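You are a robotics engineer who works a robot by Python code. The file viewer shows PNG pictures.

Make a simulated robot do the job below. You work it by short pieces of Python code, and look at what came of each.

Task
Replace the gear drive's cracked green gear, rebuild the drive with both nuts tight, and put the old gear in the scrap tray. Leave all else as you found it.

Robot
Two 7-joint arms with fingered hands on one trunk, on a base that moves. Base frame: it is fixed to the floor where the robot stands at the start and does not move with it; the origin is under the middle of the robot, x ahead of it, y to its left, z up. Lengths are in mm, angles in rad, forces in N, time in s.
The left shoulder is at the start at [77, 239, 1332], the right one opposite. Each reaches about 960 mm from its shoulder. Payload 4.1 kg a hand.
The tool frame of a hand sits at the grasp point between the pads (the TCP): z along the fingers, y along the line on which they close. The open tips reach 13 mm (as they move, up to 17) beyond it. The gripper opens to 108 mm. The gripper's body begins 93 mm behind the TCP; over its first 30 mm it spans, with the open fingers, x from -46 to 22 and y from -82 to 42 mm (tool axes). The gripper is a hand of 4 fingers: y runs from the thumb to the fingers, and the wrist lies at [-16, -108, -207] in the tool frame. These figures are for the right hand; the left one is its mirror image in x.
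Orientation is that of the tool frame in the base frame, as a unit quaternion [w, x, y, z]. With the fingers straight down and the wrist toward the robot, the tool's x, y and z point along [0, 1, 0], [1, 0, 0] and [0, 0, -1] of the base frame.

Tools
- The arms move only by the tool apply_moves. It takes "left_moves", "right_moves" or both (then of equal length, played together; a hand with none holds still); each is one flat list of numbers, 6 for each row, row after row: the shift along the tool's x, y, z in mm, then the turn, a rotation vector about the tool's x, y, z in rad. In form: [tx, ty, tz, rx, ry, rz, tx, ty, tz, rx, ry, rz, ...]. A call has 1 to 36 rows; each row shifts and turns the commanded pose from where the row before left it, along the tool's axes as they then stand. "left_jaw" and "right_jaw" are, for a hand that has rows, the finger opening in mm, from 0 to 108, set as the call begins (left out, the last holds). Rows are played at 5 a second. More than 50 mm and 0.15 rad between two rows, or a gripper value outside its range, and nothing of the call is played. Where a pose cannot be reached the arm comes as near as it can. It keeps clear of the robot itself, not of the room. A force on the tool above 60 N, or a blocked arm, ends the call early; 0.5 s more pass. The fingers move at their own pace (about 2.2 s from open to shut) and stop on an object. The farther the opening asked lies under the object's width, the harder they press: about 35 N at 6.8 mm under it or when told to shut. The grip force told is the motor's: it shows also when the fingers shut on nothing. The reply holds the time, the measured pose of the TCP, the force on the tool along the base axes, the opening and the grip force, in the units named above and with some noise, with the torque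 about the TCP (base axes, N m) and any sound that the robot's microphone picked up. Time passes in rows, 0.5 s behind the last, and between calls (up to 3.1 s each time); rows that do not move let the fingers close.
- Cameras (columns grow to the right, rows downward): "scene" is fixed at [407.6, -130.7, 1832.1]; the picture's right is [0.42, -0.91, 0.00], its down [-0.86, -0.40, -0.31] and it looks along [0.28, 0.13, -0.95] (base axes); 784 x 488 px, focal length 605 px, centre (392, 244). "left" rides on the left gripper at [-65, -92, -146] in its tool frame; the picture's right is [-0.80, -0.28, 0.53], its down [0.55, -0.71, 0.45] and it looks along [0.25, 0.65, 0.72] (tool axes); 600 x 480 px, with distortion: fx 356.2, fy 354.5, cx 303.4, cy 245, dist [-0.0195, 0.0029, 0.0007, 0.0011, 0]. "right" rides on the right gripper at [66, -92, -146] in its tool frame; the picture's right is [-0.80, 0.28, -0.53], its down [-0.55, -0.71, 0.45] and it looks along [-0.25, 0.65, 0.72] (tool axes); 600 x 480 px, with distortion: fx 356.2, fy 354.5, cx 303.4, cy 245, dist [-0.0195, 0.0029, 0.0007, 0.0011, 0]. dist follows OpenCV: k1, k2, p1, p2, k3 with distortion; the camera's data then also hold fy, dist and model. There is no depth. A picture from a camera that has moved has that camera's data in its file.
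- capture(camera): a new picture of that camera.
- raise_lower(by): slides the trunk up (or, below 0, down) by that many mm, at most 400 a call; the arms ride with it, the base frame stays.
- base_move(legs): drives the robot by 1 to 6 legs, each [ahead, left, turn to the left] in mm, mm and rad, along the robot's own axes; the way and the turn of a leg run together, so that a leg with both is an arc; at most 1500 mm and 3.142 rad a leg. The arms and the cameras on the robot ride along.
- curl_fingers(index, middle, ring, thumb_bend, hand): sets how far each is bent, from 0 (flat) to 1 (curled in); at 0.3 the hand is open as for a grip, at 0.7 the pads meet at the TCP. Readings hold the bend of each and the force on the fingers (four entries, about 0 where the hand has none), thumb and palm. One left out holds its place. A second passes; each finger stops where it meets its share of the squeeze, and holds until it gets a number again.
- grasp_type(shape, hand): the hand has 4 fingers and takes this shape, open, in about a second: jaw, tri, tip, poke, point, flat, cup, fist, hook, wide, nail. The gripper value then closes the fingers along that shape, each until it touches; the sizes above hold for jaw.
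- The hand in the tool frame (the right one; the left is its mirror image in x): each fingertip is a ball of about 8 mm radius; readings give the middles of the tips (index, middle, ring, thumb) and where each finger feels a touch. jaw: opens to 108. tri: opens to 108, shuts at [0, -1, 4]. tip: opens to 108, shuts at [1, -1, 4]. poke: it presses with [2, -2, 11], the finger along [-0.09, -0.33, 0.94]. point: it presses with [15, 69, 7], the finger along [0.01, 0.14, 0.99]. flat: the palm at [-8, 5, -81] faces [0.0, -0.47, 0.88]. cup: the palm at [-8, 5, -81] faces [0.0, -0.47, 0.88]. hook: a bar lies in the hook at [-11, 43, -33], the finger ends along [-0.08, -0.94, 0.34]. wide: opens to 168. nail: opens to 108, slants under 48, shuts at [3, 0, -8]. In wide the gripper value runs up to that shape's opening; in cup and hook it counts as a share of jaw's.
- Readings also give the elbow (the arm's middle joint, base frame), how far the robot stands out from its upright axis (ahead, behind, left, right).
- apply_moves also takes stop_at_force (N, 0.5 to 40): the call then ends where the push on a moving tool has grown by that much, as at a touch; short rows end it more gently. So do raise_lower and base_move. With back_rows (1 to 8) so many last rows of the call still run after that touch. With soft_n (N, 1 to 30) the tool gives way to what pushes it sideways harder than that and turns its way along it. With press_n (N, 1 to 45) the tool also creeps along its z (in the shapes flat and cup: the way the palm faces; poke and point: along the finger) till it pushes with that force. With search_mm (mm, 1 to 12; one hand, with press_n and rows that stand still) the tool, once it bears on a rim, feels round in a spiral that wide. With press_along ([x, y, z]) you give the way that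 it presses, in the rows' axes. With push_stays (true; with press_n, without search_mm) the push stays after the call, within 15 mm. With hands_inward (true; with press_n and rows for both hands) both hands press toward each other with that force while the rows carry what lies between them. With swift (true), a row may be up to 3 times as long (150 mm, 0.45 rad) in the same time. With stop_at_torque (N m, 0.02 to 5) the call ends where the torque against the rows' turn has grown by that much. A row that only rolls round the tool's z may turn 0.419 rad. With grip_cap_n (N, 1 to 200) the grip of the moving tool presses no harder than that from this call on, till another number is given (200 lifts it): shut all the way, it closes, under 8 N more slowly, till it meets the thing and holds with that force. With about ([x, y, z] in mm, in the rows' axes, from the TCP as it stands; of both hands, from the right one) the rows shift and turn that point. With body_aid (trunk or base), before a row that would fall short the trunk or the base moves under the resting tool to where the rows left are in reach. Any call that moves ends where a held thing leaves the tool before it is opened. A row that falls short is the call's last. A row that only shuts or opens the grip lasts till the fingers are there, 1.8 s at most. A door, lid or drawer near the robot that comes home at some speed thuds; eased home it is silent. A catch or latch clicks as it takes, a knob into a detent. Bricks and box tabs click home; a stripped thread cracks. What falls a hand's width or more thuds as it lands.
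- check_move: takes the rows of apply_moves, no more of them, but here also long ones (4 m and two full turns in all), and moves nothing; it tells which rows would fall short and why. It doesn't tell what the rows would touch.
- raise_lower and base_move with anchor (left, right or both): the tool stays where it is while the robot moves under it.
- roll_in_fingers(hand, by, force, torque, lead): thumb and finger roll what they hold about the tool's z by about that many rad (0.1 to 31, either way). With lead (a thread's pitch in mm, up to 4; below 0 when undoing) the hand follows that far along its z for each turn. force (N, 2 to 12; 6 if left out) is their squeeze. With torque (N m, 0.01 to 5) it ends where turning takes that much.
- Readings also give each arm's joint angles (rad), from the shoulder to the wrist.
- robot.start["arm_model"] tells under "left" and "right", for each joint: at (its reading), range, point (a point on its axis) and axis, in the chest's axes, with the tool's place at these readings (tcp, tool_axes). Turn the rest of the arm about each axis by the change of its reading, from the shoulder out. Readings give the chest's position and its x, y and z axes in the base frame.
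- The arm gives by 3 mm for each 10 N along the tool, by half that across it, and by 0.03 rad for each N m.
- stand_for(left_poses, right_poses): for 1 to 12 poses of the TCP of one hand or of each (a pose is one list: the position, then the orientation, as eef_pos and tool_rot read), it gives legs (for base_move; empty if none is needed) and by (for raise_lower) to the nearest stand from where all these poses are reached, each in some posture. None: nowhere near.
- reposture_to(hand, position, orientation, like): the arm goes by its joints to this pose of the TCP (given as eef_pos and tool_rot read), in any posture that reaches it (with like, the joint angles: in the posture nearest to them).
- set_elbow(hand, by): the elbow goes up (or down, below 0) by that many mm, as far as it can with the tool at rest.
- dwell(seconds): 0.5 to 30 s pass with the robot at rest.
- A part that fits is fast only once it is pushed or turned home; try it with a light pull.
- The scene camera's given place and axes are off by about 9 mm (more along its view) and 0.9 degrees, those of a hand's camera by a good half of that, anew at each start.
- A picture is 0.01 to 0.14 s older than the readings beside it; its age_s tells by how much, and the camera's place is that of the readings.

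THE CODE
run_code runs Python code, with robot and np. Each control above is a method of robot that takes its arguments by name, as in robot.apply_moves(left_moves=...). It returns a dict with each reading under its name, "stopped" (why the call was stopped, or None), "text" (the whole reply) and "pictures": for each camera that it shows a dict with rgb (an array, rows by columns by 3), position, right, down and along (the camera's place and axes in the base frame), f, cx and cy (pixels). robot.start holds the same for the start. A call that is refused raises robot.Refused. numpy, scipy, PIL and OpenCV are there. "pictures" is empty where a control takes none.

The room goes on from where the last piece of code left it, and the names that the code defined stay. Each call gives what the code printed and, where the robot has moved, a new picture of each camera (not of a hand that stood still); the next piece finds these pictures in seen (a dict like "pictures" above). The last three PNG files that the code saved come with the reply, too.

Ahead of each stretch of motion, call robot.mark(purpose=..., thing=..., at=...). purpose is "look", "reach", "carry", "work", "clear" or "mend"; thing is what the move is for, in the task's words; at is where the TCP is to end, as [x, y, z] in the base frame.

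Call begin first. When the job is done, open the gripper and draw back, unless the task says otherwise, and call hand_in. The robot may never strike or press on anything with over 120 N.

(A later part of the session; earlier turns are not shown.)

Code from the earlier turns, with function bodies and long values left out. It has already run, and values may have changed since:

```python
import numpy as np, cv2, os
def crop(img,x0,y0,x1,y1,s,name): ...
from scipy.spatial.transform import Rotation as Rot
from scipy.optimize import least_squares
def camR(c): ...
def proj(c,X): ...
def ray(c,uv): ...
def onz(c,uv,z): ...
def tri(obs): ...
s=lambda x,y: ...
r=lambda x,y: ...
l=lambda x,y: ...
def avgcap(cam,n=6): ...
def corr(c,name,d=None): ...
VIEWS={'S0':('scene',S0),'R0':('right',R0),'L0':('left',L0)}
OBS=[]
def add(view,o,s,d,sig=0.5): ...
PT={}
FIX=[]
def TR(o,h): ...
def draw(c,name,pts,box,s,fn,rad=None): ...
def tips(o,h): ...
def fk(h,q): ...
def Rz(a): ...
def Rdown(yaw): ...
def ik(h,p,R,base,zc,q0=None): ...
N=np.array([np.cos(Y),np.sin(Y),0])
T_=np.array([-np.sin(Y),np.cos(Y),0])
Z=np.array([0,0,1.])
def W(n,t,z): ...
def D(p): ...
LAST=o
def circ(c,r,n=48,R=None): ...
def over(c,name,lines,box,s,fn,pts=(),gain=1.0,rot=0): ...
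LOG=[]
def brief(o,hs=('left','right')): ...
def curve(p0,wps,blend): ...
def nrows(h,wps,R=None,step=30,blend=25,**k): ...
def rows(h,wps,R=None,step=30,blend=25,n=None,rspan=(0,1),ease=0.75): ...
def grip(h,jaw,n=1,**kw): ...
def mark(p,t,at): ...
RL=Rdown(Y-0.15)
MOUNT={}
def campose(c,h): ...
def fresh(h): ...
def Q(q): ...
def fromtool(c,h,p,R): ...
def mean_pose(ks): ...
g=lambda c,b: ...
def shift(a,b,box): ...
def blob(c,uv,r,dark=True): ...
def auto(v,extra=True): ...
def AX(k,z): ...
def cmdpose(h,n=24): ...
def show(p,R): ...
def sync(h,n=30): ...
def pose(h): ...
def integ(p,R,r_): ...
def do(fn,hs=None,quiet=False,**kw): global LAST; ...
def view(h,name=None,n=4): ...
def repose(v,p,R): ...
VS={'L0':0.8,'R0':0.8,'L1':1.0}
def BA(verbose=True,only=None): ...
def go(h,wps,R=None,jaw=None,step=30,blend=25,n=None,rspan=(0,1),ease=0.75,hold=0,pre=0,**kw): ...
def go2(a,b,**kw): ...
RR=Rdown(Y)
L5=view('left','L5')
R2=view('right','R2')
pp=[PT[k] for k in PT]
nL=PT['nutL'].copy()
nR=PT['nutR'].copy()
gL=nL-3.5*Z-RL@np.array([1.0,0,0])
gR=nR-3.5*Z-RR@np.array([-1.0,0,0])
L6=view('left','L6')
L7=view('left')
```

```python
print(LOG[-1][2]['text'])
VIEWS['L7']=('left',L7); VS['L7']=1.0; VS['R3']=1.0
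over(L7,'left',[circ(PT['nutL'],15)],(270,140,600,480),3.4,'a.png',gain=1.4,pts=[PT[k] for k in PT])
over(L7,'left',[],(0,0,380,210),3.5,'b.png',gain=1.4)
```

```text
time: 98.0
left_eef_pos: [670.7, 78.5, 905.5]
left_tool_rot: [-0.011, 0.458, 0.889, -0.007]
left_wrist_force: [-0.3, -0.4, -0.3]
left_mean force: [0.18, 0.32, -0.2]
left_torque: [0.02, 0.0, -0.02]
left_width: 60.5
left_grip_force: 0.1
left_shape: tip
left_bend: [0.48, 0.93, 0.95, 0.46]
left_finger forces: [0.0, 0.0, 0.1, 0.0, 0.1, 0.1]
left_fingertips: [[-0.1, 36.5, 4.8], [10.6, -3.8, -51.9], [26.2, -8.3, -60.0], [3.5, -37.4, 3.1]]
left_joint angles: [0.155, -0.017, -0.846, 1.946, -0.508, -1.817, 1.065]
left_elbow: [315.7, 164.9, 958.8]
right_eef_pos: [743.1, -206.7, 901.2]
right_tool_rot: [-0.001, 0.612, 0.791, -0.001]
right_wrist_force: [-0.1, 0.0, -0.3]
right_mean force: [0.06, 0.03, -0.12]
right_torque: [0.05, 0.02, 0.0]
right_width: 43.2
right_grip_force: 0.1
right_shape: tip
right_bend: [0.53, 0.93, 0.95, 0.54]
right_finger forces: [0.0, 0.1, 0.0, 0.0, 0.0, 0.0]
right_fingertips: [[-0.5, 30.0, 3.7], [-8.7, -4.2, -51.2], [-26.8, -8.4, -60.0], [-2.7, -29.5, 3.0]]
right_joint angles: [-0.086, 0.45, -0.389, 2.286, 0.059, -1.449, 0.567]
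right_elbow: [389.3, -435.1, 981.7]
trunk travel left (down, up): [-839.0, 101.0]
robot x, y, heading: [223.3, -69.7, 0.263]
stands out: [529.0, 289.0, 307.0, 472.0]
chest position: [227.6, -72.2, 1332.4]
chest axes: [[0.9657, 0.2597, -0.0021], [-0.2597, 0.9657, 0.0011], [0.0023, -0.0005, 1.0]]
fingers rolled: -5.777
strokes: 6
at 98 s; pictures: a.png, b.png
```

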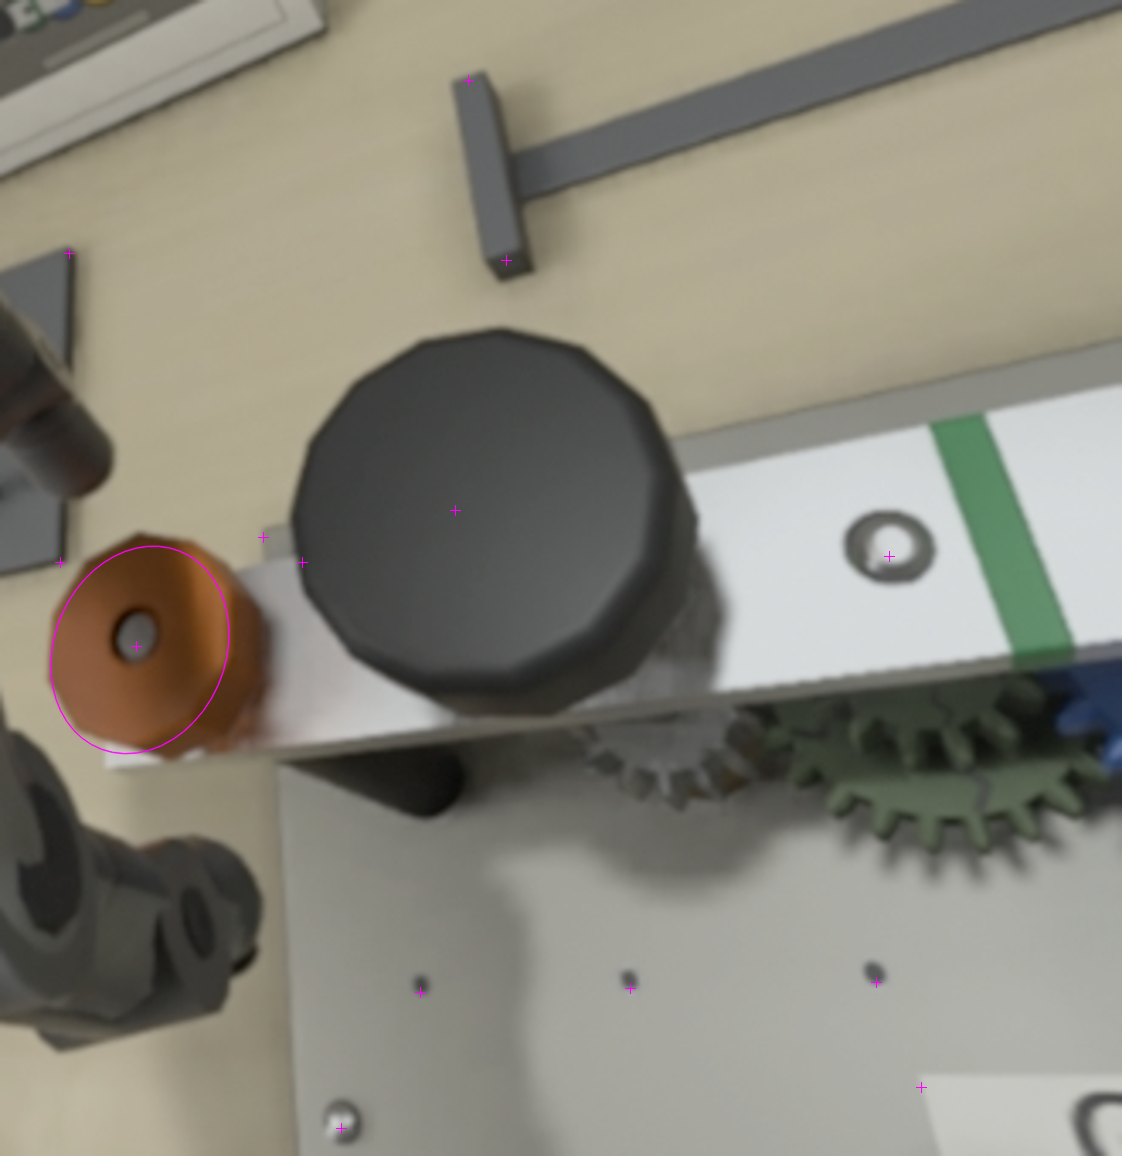

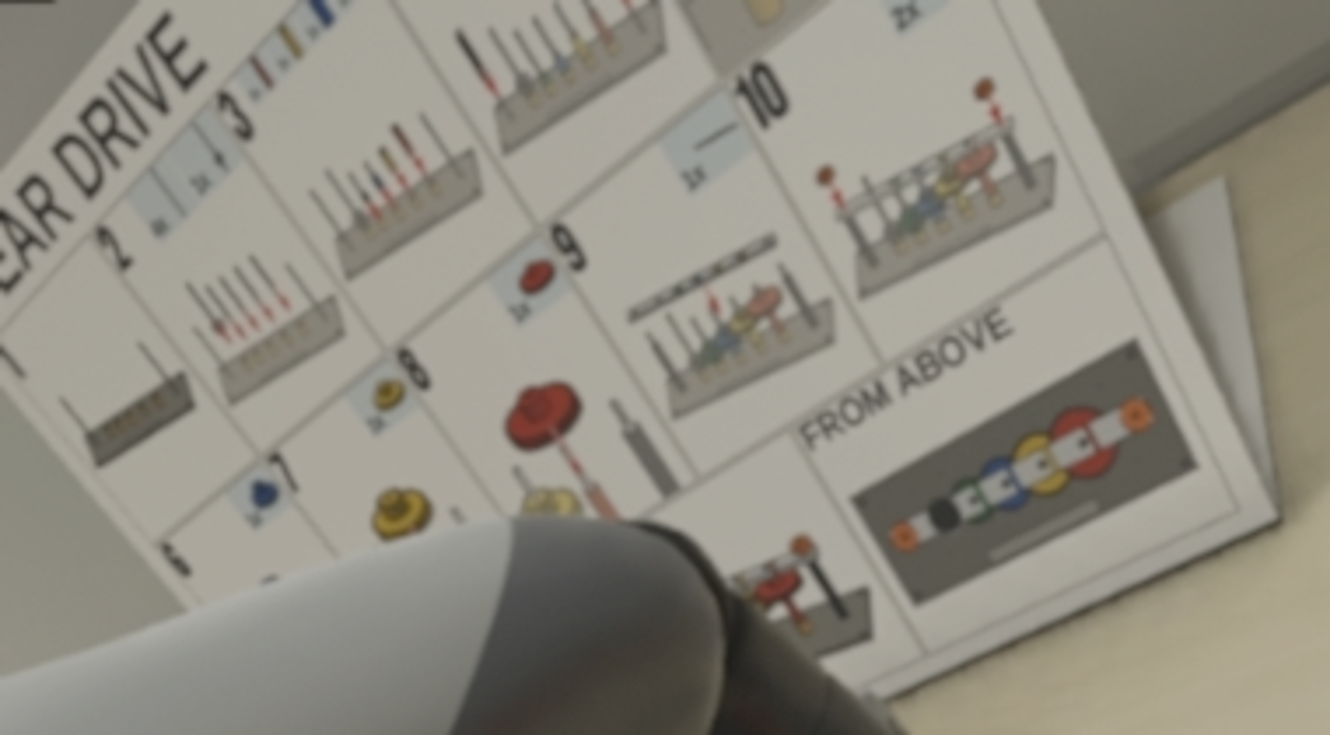

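```python
from scipy.ndimage import map_coordinates,gaussian_filter
from scipy.spatial import ConvexHull
def pnp(c,h,obs,sp=1.0,sr=0.003,verbose=True):
    cc=corr(c,h); X=np.array([a for a,b,s in obs]); U=np.array([b for a,b,s in obs]); S_=np.array([s for a,b,s in obs])[:,None]
    tp,tR=c['tp'],c['tR']
    def mk(x):
        Rd=Rot.from_rotvec(x[3:]).as_matrix(); c2=dict(c); c2['tp']=tp+x[:3]; c2['tR']=Rd@tR
        c2['position']=c2['tp']+c2['tR']@MOUNT[h][0]; c2['right'],c2['down'],c2['along']=(c2['tR']@MOUNT[h][1]).T; return c2
    f=lambda x:np.r_[((proj(corr(mk(x),h),X)-U)/S_).ravel(),x[:3]/sp,x[3:]/sr]
    s_=least_squares(f,np.zeros(6),x_scale=[1,1,1,.003,.003,.003],loss='soft_l1',f_scale=2); c2=mk(s_.x)
    if verbose: print('pnp',h,len(obs),'pts: shift',D(s_.x[:3]),'rot',D(s_.x[3:]*1000).round(1),'rms %.2f'%np.sqrt(((proj(corr(c2,h),X)-U)**2).mean()),'->',show(c2['tp'],c2['tR']))
    return c2
def vobs(v): return [(PT[k],uv,s) for vv,k,uv,s in OBS if vv==v and k in PT]
add('L7',(270,140),3.4,dict(h1=(421,984),h2=(629,979),h3=(874,972),lTL=(917,1075),scFL=(342,1121),grn=(889,546),rLB=(469,77),rLF=(504,255),cBL=(264,528),pFR=(61,561),pBR=(68,249)))
add('L7',(250,260),6,dict(nutL=(361,404))); add('L6',(250,260),6,dict(nutL=(297,391)))
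add('L7',(270,140),3.4,dict(knob=(473,500)),1.5)
sd=BA()
L7p=pnp(L7,'left',vobs('L7')); L6p=pnp(L6,'left',vobs('L6')); L5p=pnp(L5,'left',vobs('L5'))
def orange(c):
    f=c['rgb'].astype(float); return (f[...,0]-f[...,2])/(f.sum(2)+30)
def edgefit(c,h,img,model,x0,sig,rng_=3.0,iters=5,sign=-1,thr=0.02,keep=None):
    # model(x)->(pts2d, outward normals); looks for the steepest change of img along the normals
    x=np.array(x0,float); G=gaussian_filter(img,0.6); ts=np.arange(-rng_,rng_+.01,0.1)
    for it in range(iters):
        u,nr=model(x); S_=u[:,None,:]+ts[None,:,None]*nr[:,None,:]
        v=map_coordinates(G,[S_[...,1]-.5,S_[...,0]-.5],order=3,mode='nearest'); d=np.gradient(v,axis=1)/0.1
        d=np.abs(d) if sign==0 else sign*d
        j=d.argmax(1); ok=(d.max(1)>thr)&(j>0)&(j<len(ts)-1)
        if keep is not None: ok&=keep(u,nr)
        tg=u+ts[j][:,None]*nr
        f=lambda y:np.r_[((model(y)[0]-tg)*nr).sum(1)[ok]/0.3,(y-x0)/sig]
        s_=least_squares(f,x,loss='cauchy',x_scale=np.minimum(sig,1)); x=s_.x
    return x,tg[ok],np.sqrt(np.median(s_.fun[:ok.sum()]**2))*0.3
def ringmodel(c,h,fn,R=None,nside=12,m=4):
    cc=corr(c,h)
    def model(x):
        ctr,r,ph=fn(x); a=ph+np.arange(nside+1)*2*np.pi/nside; V=np.c_[r*np.cos(a),r*np.sin(a),0*a]
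        if R is not None: V=V@R.T
        U=proj(cc,ctr+V); w=(np.arange(m)+.5)/m
        u=(U[:-1,None]*(1-w)[None,:,None]+U[1:,None]*w[None,:,None]).reshape(-1,2); d=np.repeat(np.diff(U,axis=0),m,0)
        nr=np.c_[d[:,1],-d[:,0]]; nr/=np.linalg.norm(nr,axis=1)[:,None]; nr*=np.sign(((u-U[:-1].mean(0))*nr).sum(1))[:,None]
        return u,nr
    return model
def nutfit(c,h,axis,z0=0,fn=None):
    cc=corr(c,h); up=proj(cc,axis+5*Z)[0]-proj(cc,axis)[0]; up/=np.linalg.norm(up)
    best=None
    for ph in np.arange(0,0.52,0.087):
        md=ringmodel(c,h,lambda x:(axis+x[0]*Z,x[1],x[2]))
        x,tg,e=edgefit(c,h,orange(c),md,[z0,15.5,ph],np.array([5,.05,1.]),keep=lambda u,nr:nr@up>0.05)
        if best is None or e<best[2]: best=(x,tg,e)
    x,tg,e=best; print('nut top %.2f over the stud top, r %.2f, phase %.1f deg, err %.2f, n %d'%(x[0],x[1],np.degrees(x[2])%30,e,len(tg)))
    if fn:
        a=x[2]+np.arange(13)*np.pi/6; u=proj(cc,axis)[0].astype(int)
        over(c,h,[axis+x[0]*Z+np.c_[x[1]*np.cos(a),x[1]*np.sin(a),0*a]],(u[0]-55,u[1]-55,u[0]+55,u[1]+55),7,fn,gain=1.4,pts=[axis])
    return x
nutfit(L5p,'left',PT['nutL'],fn='a.png'); nutfit(L6p,'left',PT['nutL'],fn='b.png'); nutfit(L7p,'left',PT['nutL'],fn='c.png')
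```

```text
S0 rms 0.21 [] 
R0 rms 0.27 [] [ 0.1  0.8 -0.6  1.4 -0.  -0.4]
L0 rms 0.31 [] [-0.4 -0.6 -0.1  1.2 -0.4  0.1]
R1 rms 0.20 [] [-0.   0.   0.3 -0.6  0.9  0. ]
L1 rms 0.24 [] [ 0.6 -0.2 -1.3  0.7  0.2 -0.3]
L2 rms 0.37 [('knob', [1.6, -0.5])] [ 0.1 -0.   0.  -0.3 -0.4  1.3]
L3 rms 0.13 [] [-0.  -0.  -0.   0.3  0.1  0.4]
L4 rms 0.08 [] [0.  0.1 0.  0.1 0.4 0.7]
L5 rms 0.23 [] [ 0.1  0.1  0.3 -0.4 -0.8 -1.7]
R2 rms 0.24 [] [ 0.1 -0.2 -0.2 -0.7 -0.5  0.4]
L6 rms 0.17 [] [-0.1 -0.1 -0.  -0.4 -0.6 -0.5]
R3 rms 0.04 [] [-1.2 -0.1 -0.4 -0.1 -0.6  0.4]
L7 rms 0.68 [('knob', [-3.3, -0.5])] [-0.3  0.9 -0.7 -0.7  0.9  0. ]
scene [-1.75  3.83  6.16] [-0.31 -0.79 -0.61] sd [2.88 2.92 2.22] [0.16 0.16 0.13]
left [ 0.49 -3.31  4.57] [ 0.24 -0.44  0.02] sd [0.67 0.61 1.38] [0.12 0.12 0.11]
right [-1.28 -2.45 -8.39] [ 0.   -0.04  0.32] sd [0.74 0.69 1.5 ] [0.13 0.12 0.11]
nutL [666.53 -97.31 905.42] [1.04 0.74 1.35]
knob [ 666.39 -153.48  930.05] [1.2  0.72 1.77]
grn [ 666.3  -191.31  890.82] [1.1  0.59 1.4 ]
blu [ 666.42 -233.49  890.75] [1.15 0.56 1.4 ]
yel [ 666.46 -279.55  890.84] [1.2  0.55 1.4 ]
red [ 666.34 -329.55  890.9 ] [1.27 0.57 1.4 ]
nutR [ 666.43 -391.34  905.42] [1.28 0.59 1.35]
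new [ 614.38 -508.44  805.6 ] [2.07 1.   2.62]
h1 [627.06 -92.02 789.35] [1.04 0.76 1.55]
h8 [ 626.89 -371.92  789.41] [1.26 0.64 1.55]
pnp left 13 pts: shift [-1.2   0.08  0.16] rot [-1.4  1.  -0.2] rms 0.64 -> [667.7  -94.17 905.89] rot [  6.3  23.7 363.8]
pnp left 7 pts: shift [0.16 0.15 0.2 ] rot [0.4 0.9 1.7] rms 0.15 -> [666.14 -98.43 902.5 ] rot [   0.4    1.  -146.3]
pnp left 11 pts: shift [ 0.07  0.08 -0.44] rot [-0.4 -0.6  2.7] rms 0.20 -> [666.56 -97.37 952.79] rot [  -0.4   -0.4 -145.6]
nut top -0.33 over the stud top, r 15.50, phase 11.4 deg, err 0.19, n 24
nut top -0.65 over the stud top, r 15.48, phase 4.2 deg, err 0.34, n 22
nut top 0.51 over the stud top, r 15.49, phase 25.7 deg, err 0.28, n 24
at 98 s; pictures: a.png, b.png, c.png
```

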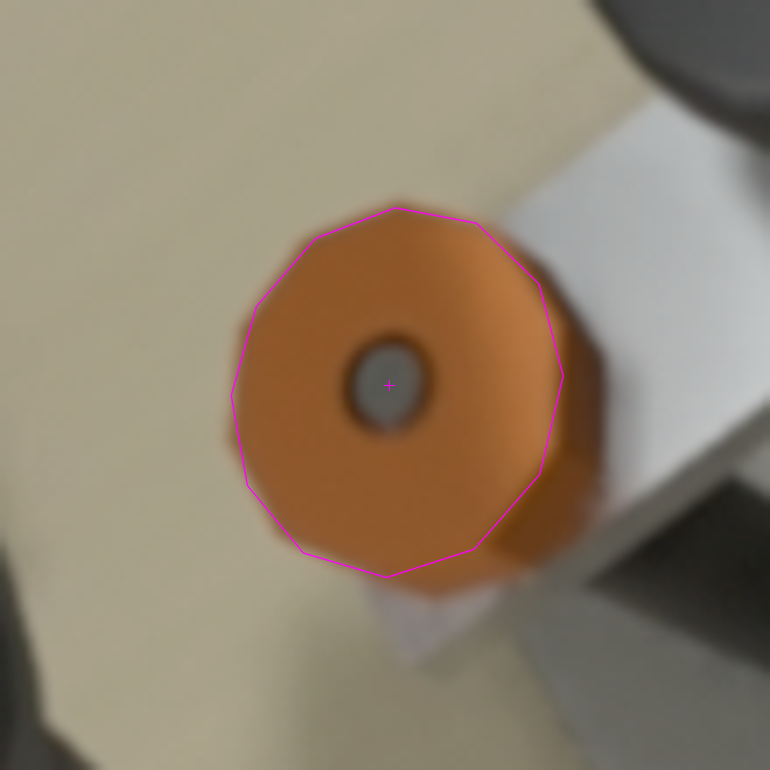

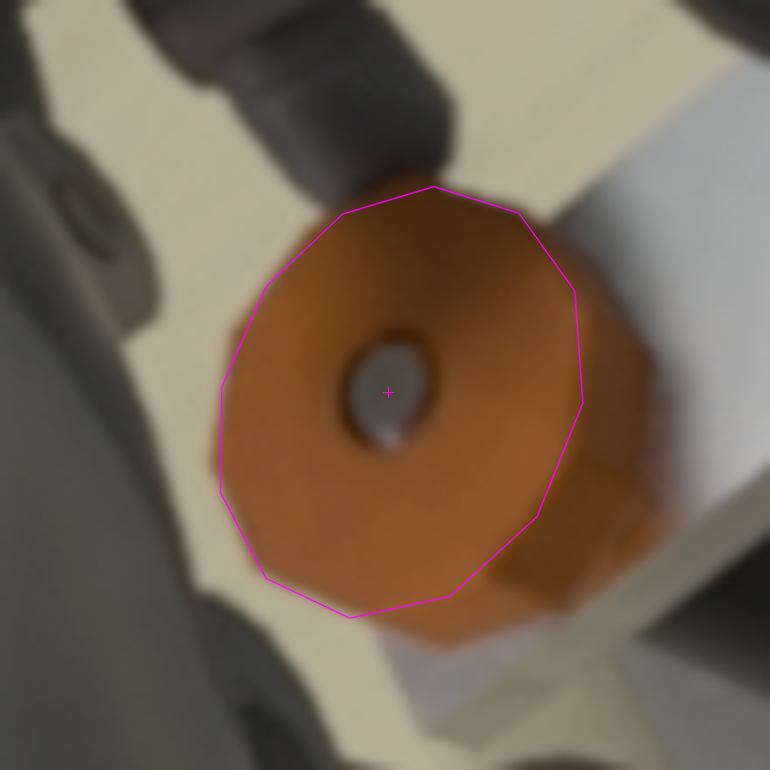

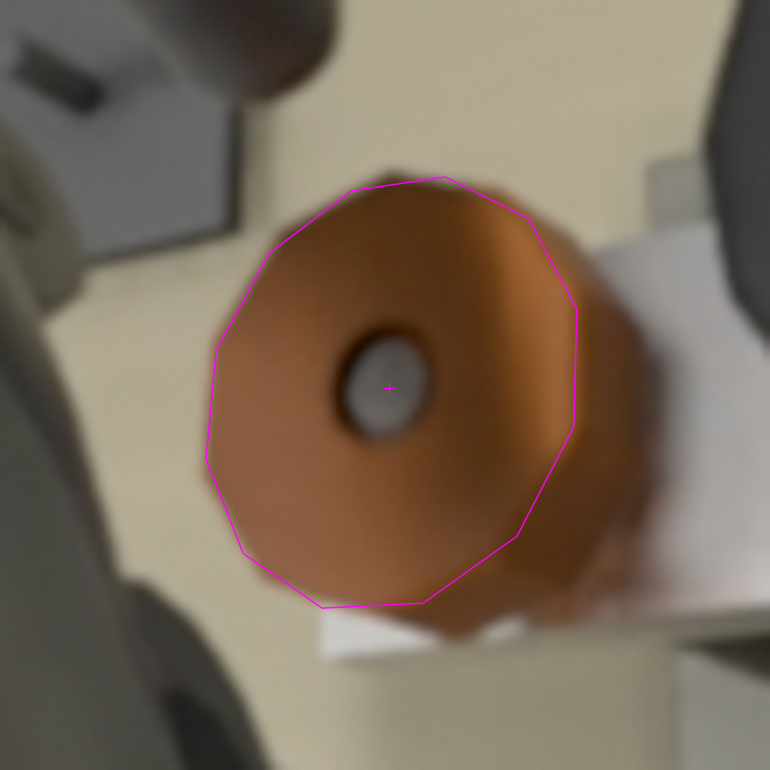

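```python
OBS[:]=[q for q in OBS if not(q[0]=='L7' and q[1]=='knob')]
def nutfit(c,h,axis,z0=0,fn=None):
    cc=corr(c,h); up=proj(cc,axis+5*Z)[0]-proj(cc,axis)[0]; up/=np.linalg.norm(up)
    best=None
    for ph in np.arange(0,0.62,0.078):
        md=ringmodel(c,h,lambda x:(axis+x[0]*Z,x[1],x[2]),nside=10,m=5)
        x,tg,e=edgefit(c,h,orange(c),md,[z0,16.1,ph],np.array([5,.05,1.]),keep=lambda u,nr:nr@up>0.05)
        if best is None or e<best[2]: best=(x,tg,e)
    x,tg,e=best; print('nut top %.2f over the stud top, r %.2f, phase %.1f deg, err %.2f, n %d'%(x[0],x[1],np.degrees(x[2])%36,e,len(tg)))
    if fn:
        a=x[2]+np.arange(11)*np.pi/5; u=proj(cc,axis)[0].astype(int); V=np.c_[x[1]*np.cos(a),x[1]*np.sin(a),0*a]
        over(c,h,[axis+x[0]*Z+V,axis+(x[0]-12)*Z+V],(u[0]-55,u[1]-55,u[0]+55,u[1]+55),7,fn,gain=1.4,pts=[axis])
    return x
nutfit(L5p,'left',PT['nutL']); nutfit(L6p,'left',PT['nutL'],fn='a.png'); nutfit(L7p,'left',PT['nutL'],fn='b.png')
R4=view('right','R4'); VS['R4']=1.0; auto('R4'); R4p=pnp(R4,'right',vobs('R4')); R2p=pnp(R2,'right',vobs('R2'))
nutfit(R2p,'right',PT['nutR']); nutfit(R4p,'right',PT['nutR'],fn='c.png')
mark('work','right nut',pose('right')[0])
o=grip('right',0,grip_cap_n=20)
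o=do('apply_moves',right_moves=[0,0,0,0,0,-0.04]*5+[0,0,0,0,0,-0.1]*4,stop_at_torque=0.12)
```

```text
nut top -0.58 over the stud top, r 15.78, phase 15.3 deg, err 0.10, n 25
nut top -0.35 over the stud top, r 15.52, phase 13.6 deg, err 0.10, n 25
nut top 0.63 over the stud top, r 15.51, phase 12.4 deg, err 0.10, n 25
R4 {'h6': [1.7, 0.4], 'h8': [1.5, 0.1], 'lTR': [1.5, 0.0]}
pnp right 3 pts: shift [-0.31  0.79 -0.02] rot [ 0.9  0.3 -0.6] rms 0.12 -> [ 665.77 -389.49  902.3 ] rot [ 1.1  1.3 -2.8]
pnp right 19 pts: shift [-0.04  0.11  0.32] rot [ 0.3  1.4 -0.5] rms 0.23 -> [ 666.54 -391.56  953.58] rot [ 0.5  2.4 -1.6]
nut top -0.90 over the stud top, r 16.07, phase 14.2 deg, err 0.12, n 25
nut top -0.76 over the stud top, r 15.49, phase 14.6 deg, err 0.05, n 25
t 99.5 stopped: None
  right ntz [ 666.47 -388.77  900.8 ] rot(n,t,z) [ 2  1 -3] F(n,t,z) [1.73 0.27 0.4 ] Tq [-0.01 -0.01  0.04] w 24.0 g 20.3
    ff [19.9, 0.0, 0.0, 0.0, 18.3, 0.0] tips [[0.9, 20.5, 3.9], [-9.2, -3.9, -55.4], [-27.9, -7.2, -65.4], [-1.4, -19.9, 3.0]] q [-0.086, 0.45, -0.391, 2.285, 0.058, -1.447, 0.567]
  > left_mean force: [-0.07, -0.11, 0.11]
  > right_mean force: [0.38, 0.06, -0.05]
  > right_touch: [[0.1, 15.5, 4.0], -, -, [-1.7, -13.6, 3.0]]
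  > right joints allow a turn about the tool's z of: [1.047, -5.236]
  CMD right [ 666.08 -390.28  902.32] rot [ 0. -0. -0.]
t 101.8 stopped: None
  right ntz [ 666.22 -389.33  902.1 ] rot(n,t,z) [  2   4 596] F(n,t,z) [-0.13 -0.9   1.  ] Tq [0.02 0.03 0.  ] w 23.7 g 19.6
    ff [18.6, 0.0, 0.0, 0.1, 18.8, 0.0] tips [[0.9, 20.5, 3.9], [-8.9, -3.7, -62.4], [-27.0, -5.0, -71.1], [-1.4, -19.9, 3.0]] q [-0.04, 0.74, -0.377, 2.281, 0.602, -1.203, 0.136]
  > right_touch: [[-0.2, 16.4, 3.8], -, -, [-1.1, -14.1, 3.2]]
  > right joints allow a turn about the tool's z of: [1.571, -4.538]
  CMD right [ 666.63 -390.01  902.38] rot [ -0.   0. 600.]
at 102 s; pictures: scene, right, a.png, b.png, c.png
```

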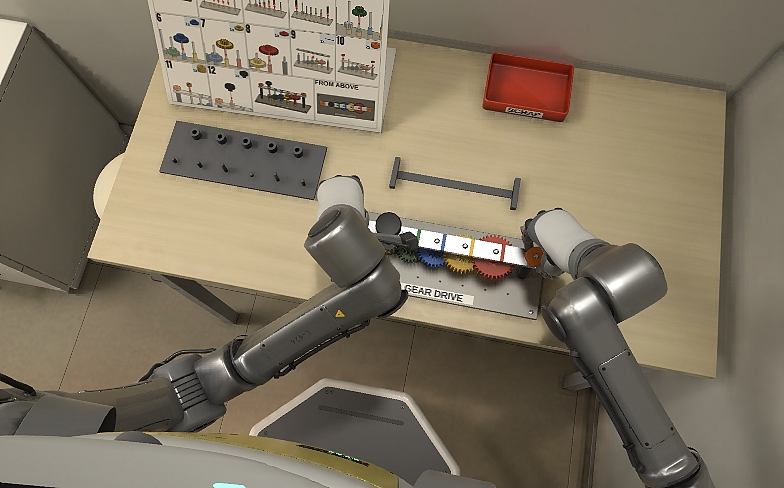

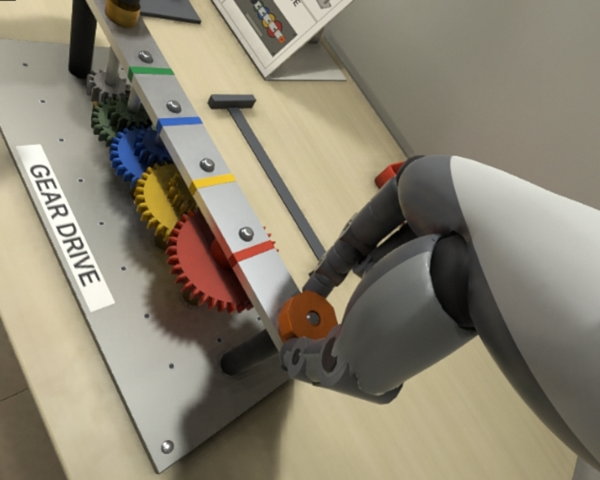

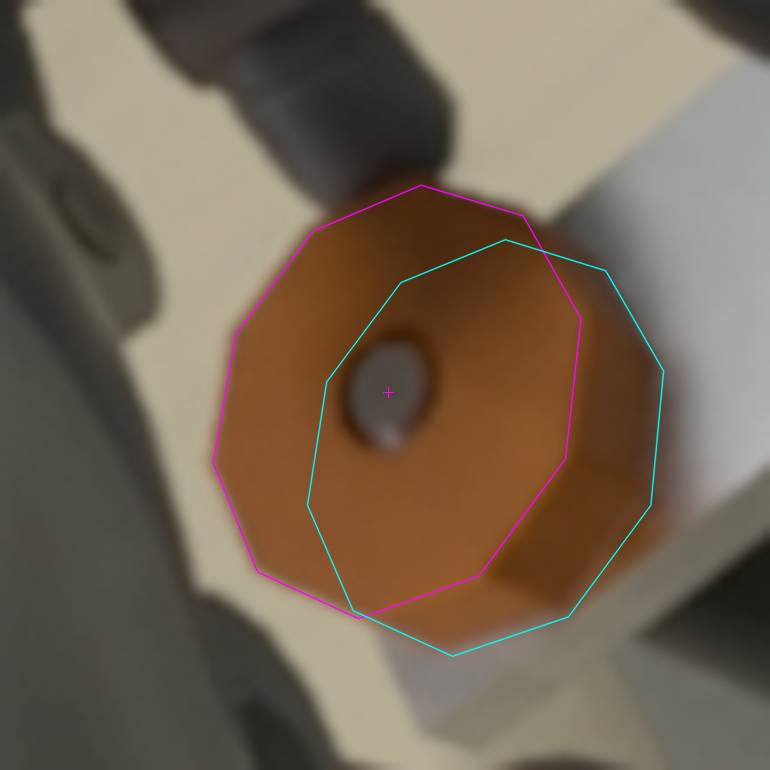

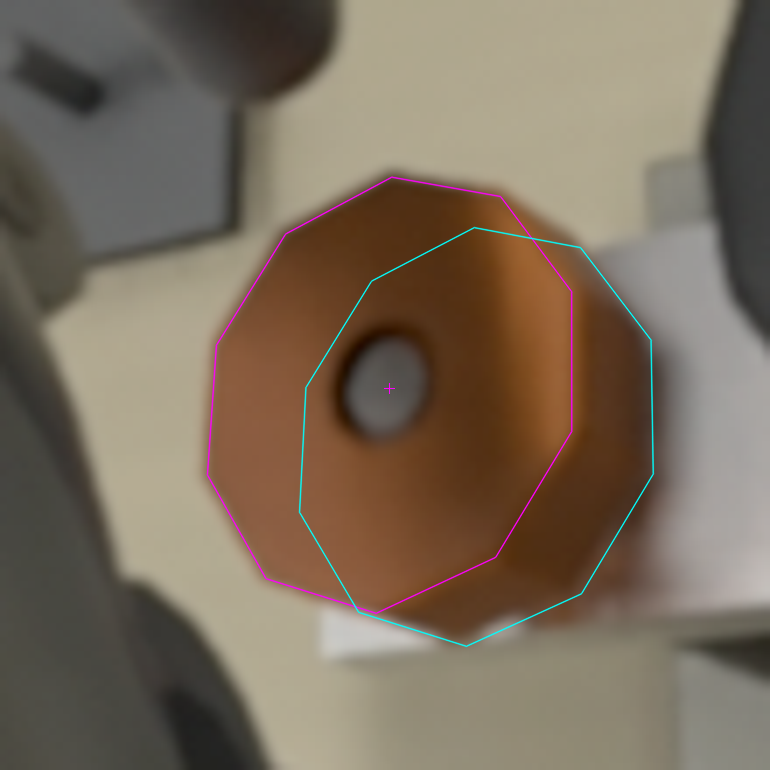

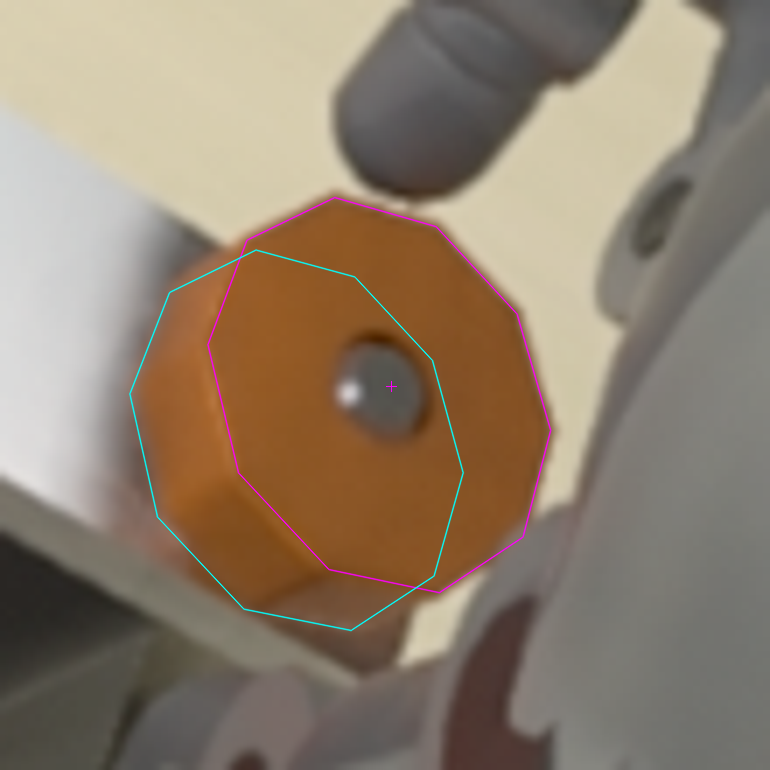

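```python
R5=view('right','R5'); VS['R5']=0.8; auto('R5')
over(R5,'right',[],(0,0,350,480),2.5,'a.png',gain=1.1,pts=[PT[k] for k in PT])
IDX={'left':np.array([-0.1,36.5,4.8]),'right':np.array([-0.3,36.5,4.2])}
NUT={'left':PT['nutL'].copy(),'right':PT['nutR'].copy()}; RH={'left':RL,'right':RR}
RC=10.0
def spinpos(h,ztop,a=0,gap=2):
    c=NUT[h].copy(); c[2]=ztop+8+gap
    return c+RC*(np.cos(a)*N+np.sin(a)*T_)-RH[h]@IDX[h]
pl,_=pose('left'); pr,_=pose('right')
sl=spinpos('left',906.1); sr=spinpos('right',904.9)
mark('reach','nuts',sr)
o=go2(dict(wps=[pl+W(-3,0,19),sl+2*Z,sl],R=RL,jaw=60,pre=1,blend=12,step=14),dict(wps=[pr+W(-3,0,21),sr+2*Z,sr],R=RR,jaw=60,pre=2,blend=12,step=14,rspan=(0.15,1)))
```

```text
R5 {'h1': [1.9, 0.8], 'h2': [2.1, 0.5], 'h3': [2.1, 0.2], 'h4': [1.9, -0.1], 'h5': [1.8, -0.4], 'h6': [1.8, -0.7], 'h8': [1.8, -1.2], 'lTL': [2.4, 0.2], 'lTR': [2.0, -1.3]}
t 105.6 stopped: None
  left ntz [640.57 -91.94 921.4 ] rot(n,t,z) [   3    2 -149] F(n,t,z) [ 0.48 -0.13 -0.2 ] Tq [-0.    0.02 -0.01] w 62.5 g 0.1
    ff [0.0, 0.1, 0.0, 0.1, 0.0, 0.1] tips [[-0.1, 36.5, 4.8], [10.6, -3.8, -51.9], [26.2, -8.3, -60.0], [3.7, -37.9, 3.1]] q [0.173, 0.223, -0.942, 2.201, -0.223, -1.684, 0.817]
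  right ntz [ 640.43 -389.89  919.9 ] rot(n,t,z) [ 5  4 -3] F(n,t,z) [-0.19  0.46 -0.8 ] Tq [-0.01  0.01  0.02] w 61.8 g 0.1
    ff [0.0, 0.0, 0.0, 0.0, 0.0, 0.1] tips [[0.3, 37.2, 4.3], [-9.4, -4.2, -51.1], [-26.9, -7.5, -59.6], [-3.5, -38.4, 2.3]] q [-0.126, 0.487, -0.401, 2.386, 0.061, -1.496, 0.597]
  > left joints allow a turn about the tool's z of: [5.76, -0.873]
  > right joints allow a turn about the tool's z of: [1.396, -5.236]
  CMD left [640.46 -91.76 920.9 ] rot [   0.   -0. -150.]
  CMD right [ 639.93 -391.04  919.1 ] rot [ 0.  0. -0.]
at 106 s; pictures: scene, right, left, a.png
```

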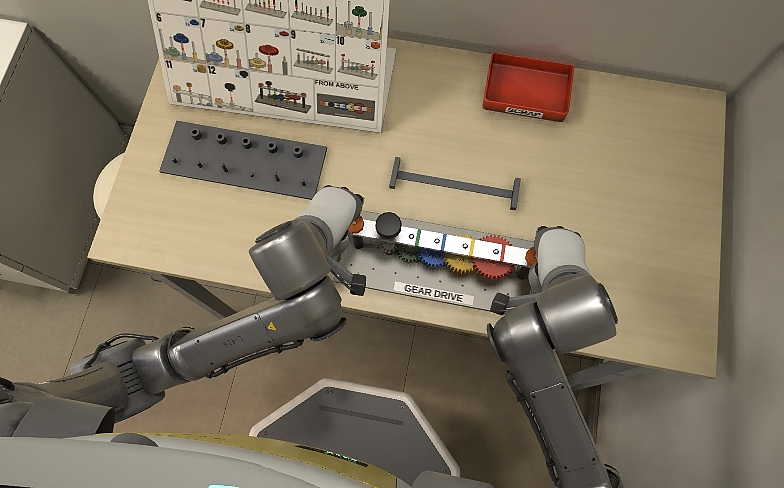

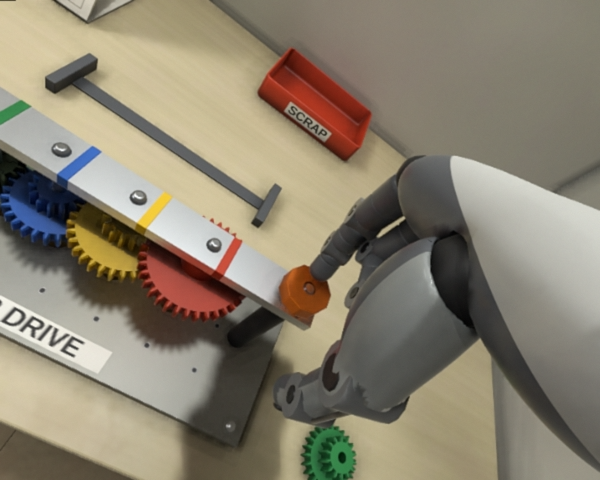

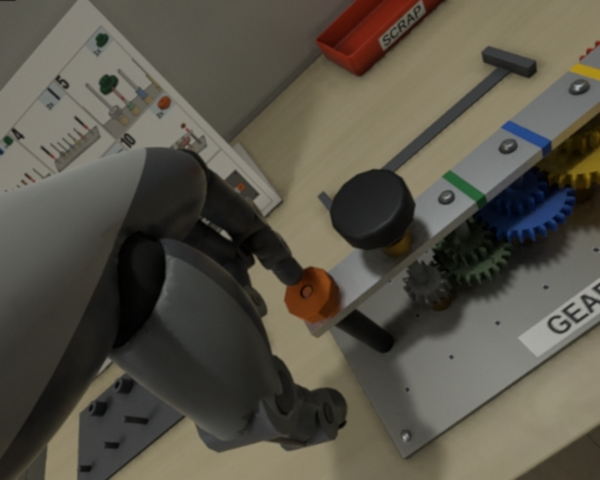

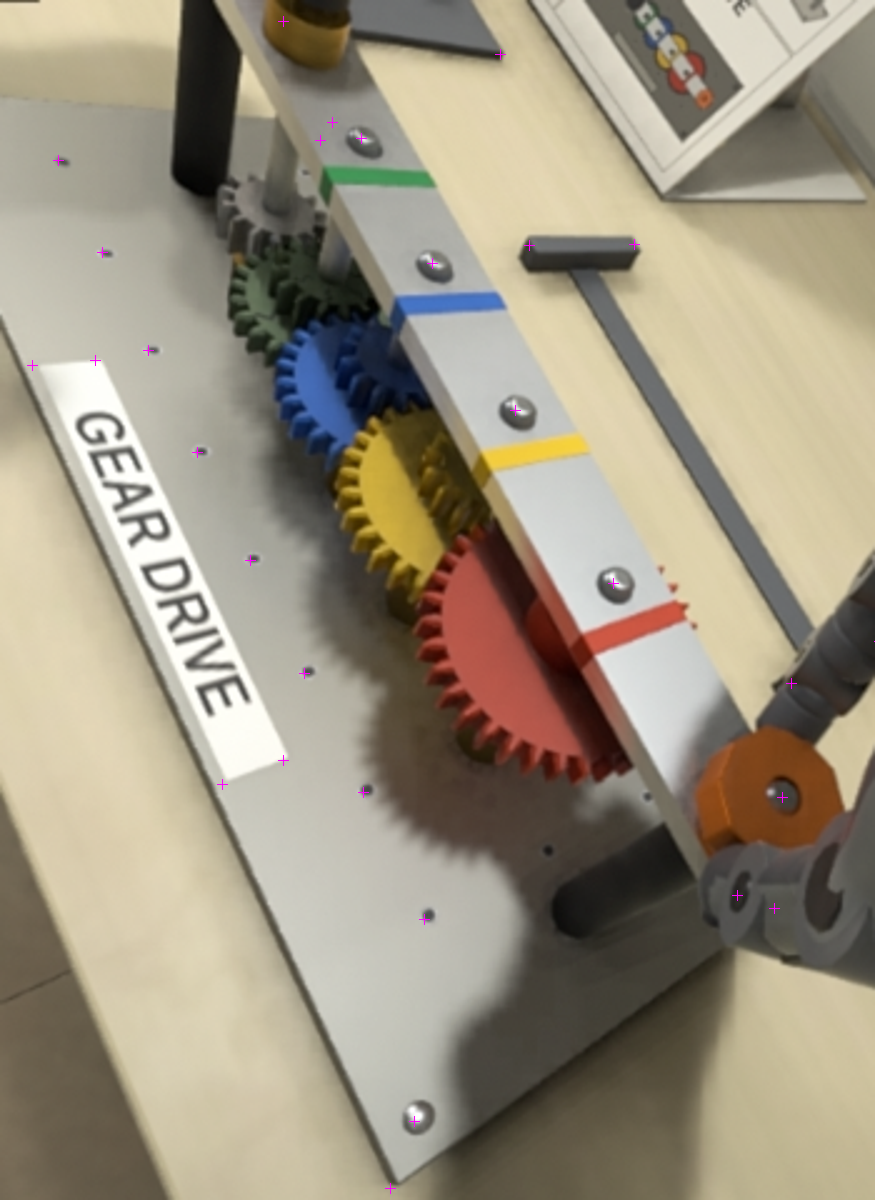

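```python
add('R5',(0,0),2.5,dict(h7=(367,790),lBL=(40,366),lBR=(229,780),scFR=(418,1117),nutR=(782,797),red=(616,584),yel=(518,411),blu=(434,265),grn=(364,141),pFR=(503,54),cFR=(397,1182),rLB=(637,242),rLF=(534,242)))
R6=view('right','R6'); L8=view('left','L8'); VS['R6']=VS['L8']=0.6; auto('R6'); auto('L8')
def circle_rows(h,turns,per=12,a0=0.,rc=None,rise=0.):
    rc=rc or RC; R=pose(h)[1]; n=int(round(abs(turns)*per)); a=a0+np.sign(turns)*np.arange(n+1)*2*np.pi/per
    Pp=rc*(np.cos(a)[:,None]*N+np.sin(a)[:,None]*T_)+np.arange(n+1)[:,None]/per*rise*Z
    return [float(x) for d in np.diff(Pp,axis=0) for x in list(R.T@d)+[0,0,0]]
mark('work','right nut',pose('right')[0])
o=do('apply_moves',right_moves=[0.]*18+circle_rows('right',2),press_n=4)
R7=view('right','R7'); auto('R7'); R7p=pnp(R7,'right',vobs('R7')); nutfit(R7p,'right',PT['nutR'],z0=1.5,fn='a.png')
```

```text
R6 {'h6': [2.8, -0.5], 'h8': [2.1, -1.0]}
L8 {'h1': [-0.8, -1.0], 'h2': [-0.9, -1.1], 'h3': [-0.8, -0.8], 'h4': [-0.7, -0.8], 'lTL': [-0.7, -1.1]}
t 111.5 stopped: None
  right ntz [ 640.06 -390.52  915.1 ] rot(n,t,z) [ 3  2 -2] F(n,t,z) [-0.49 -0.7   1.  ] Tq [-0.03 -0.03 -0.04] w 67.1 g 0.0
    ff [1.3, 0.1, 0.0, 0.0, 0.0, 0.1] tips [[-1.8, 40.9, 4.9], [-9.4, -4.2, -51.1], [-26.9, -7.5, -59.6], [-3.5, -38.4, 2.3]] q [-0.133, 0.482, -0.405, 2.377, 0.051, -1.48, 0.592]
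  > right_touch: [[-1.2, 41.5, 11.3], -, -, -]
  > right joints allow a turn about the tool's z of: [1.396, -5.236]
  CMD right [ 639.58 -390.78  914.9 ] rot [ 2.6  2.6 -3. ]
R7 {'h5': [0.7, 0.6], 'h6': [0.5, 0.5], 'h8': [0.0, 0.3], 'lTR': [0.2, 0.2]}
pnp right 4 pts: shift [-0.02  0.27  0.74] rot [0.7 0.1 0.5] rms 0.12 -> [ 639.55 -390.51  915.64] rot [ 3.6  2.6 -2.1]
nut top -0.59 over the stud top, r 15.48, phase 19.5 deg, err 0.15, n 19
at 112 s; pictures: scene, right, a.png
```

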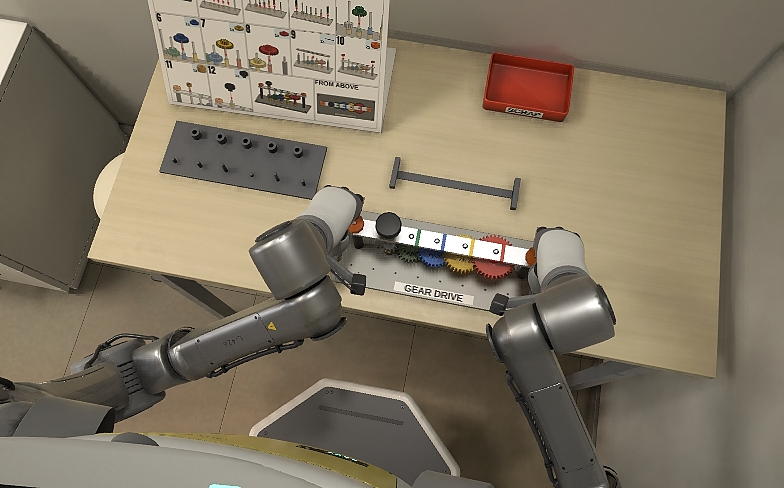

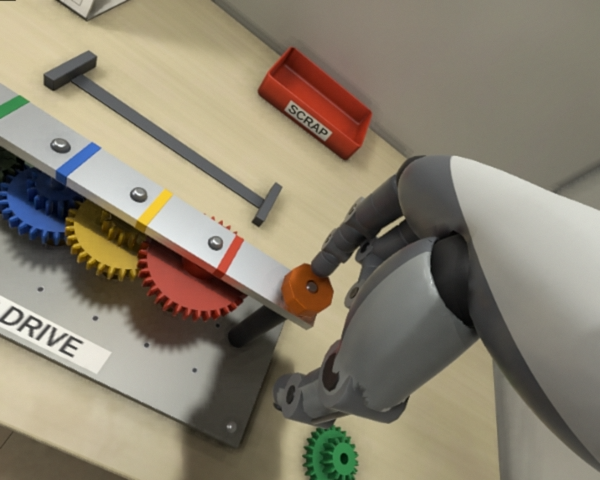

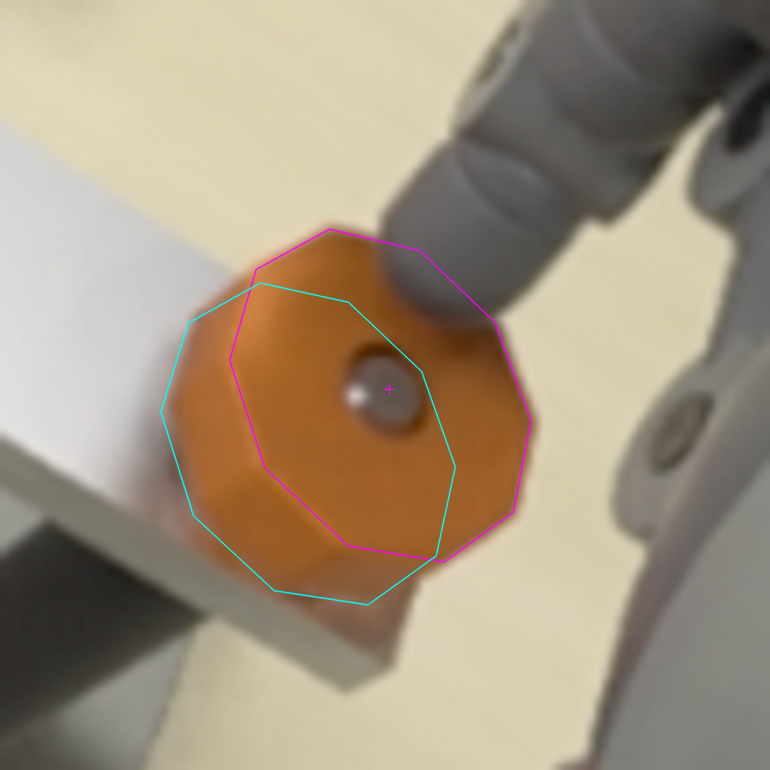

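```python
def orbit_pts(h,zc,n_orb,sgn=1,per=14,rin=16.,rout=28.,rise=0.,a0=0.):
    out=[]
    for i in range(1,int(round(n_orb*per))+1):
        a=a0+sgn*2*np.pi*i/per; b=abs((a+np.pi)%(2*np.pi)-np.pi); w=np.clip((b-np.radians(95))/np.radians(60),0,1); w=w*w*(3-2*w)
        rho=rin+(rout-rin)*w; c=NUT[h].copy(); c[2]=zc+rise*i/per
        out.append(c+rho*(np.cos(a)*N+np.sin(a)*T_)-RH[h]@IDX[h])
    return out
def ptrows(h,pts,R=None):
    p,R0_=pose(h); out=[]; Rp=R0_
    for i,q in enumerate(pts):
        rv=Rot.from_matrix(Rp.T@R).as_rotvec() if (R is not None and i==0) else np.zeros(3)
        out+=list(Rp.T@(q-p))+list(rv); p=q; Rp=Rp@Rot.from_rotvec(rv).as_matrix()
    return [float(x) for x in out]
def ballat(h,n,t,z):
    c=NUT[h].copy(); c[2]=z; return c+n*N+t*T_-RH[h]@IDX[h]
IDX['right']=np.array([0.2,37.2,4.3])
entry=[ballat('right',18,-4,912),ballat('right',25,-9,908),ballat('right',25,-11,902),ballat('right',20,-7,901.5),ballat('right',16,0,901.5)]
mark('work','right nut',entry[-1])
o=do('apply_moves',right_moves=ptrows('right',entry+orbit_pts('right',901.5,2,rise=0.7),RR))
R8=view('right','R8'); auto('R8'); R8p=pnp(R8,'right',vobs('R8')); nutfit(R8p,'right',PT['nutR'],z0=1.0,fn='a.png')
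```

```text
t 119.1 stopped: None
  right ntz [ 646.37 -392.07  907.  ] rot(n,t,z) [ 3  2 -3] F(n,t,z) [ 2.62 -0.27  0.7 ] Tq [-0.01 -0.02  0.01] w 68.0 g 0.0
    ff [2.0, 0.0, 0.0, 0.0, 0.0, 0.1] tips [[1.1, 43.7, 4.3], [-9.4, -4.2, -51.1], [-26.9, -7.5, -59.6], [-3.5, -38.4, 2.3]] q [-0.127, 0.489, -0.408, 2.344, 0.052, -1.45, 0.599]
  > right_touch: [[-0.4, 37.8, 4.6], -, -, -]
  > right joints allow a turn about the tool's z of: [1.396, -5.236]
  CMD right [ 645.23 -391.54  907.2 ] rot [ 0.  0. -0.]
R8 {'h5': [-0.7, 2.8], 'h6': [-0.7, 2.6], 'h8': [-0.4, 2.5]}
pnp right 3 pts: shift [1.32 0.54 0.63] rot [ 1.  -1.1 -0.4] rms 0.04 -> [ 646.56 -390.99  907.83] rot [ 2.7 -0.9 -0.6]
nut top -0.09 over the stud top, r 16.07, phase 33.4 deg, err 0.29, n 25
at 120 s; pictures: scene, right, a.png
```

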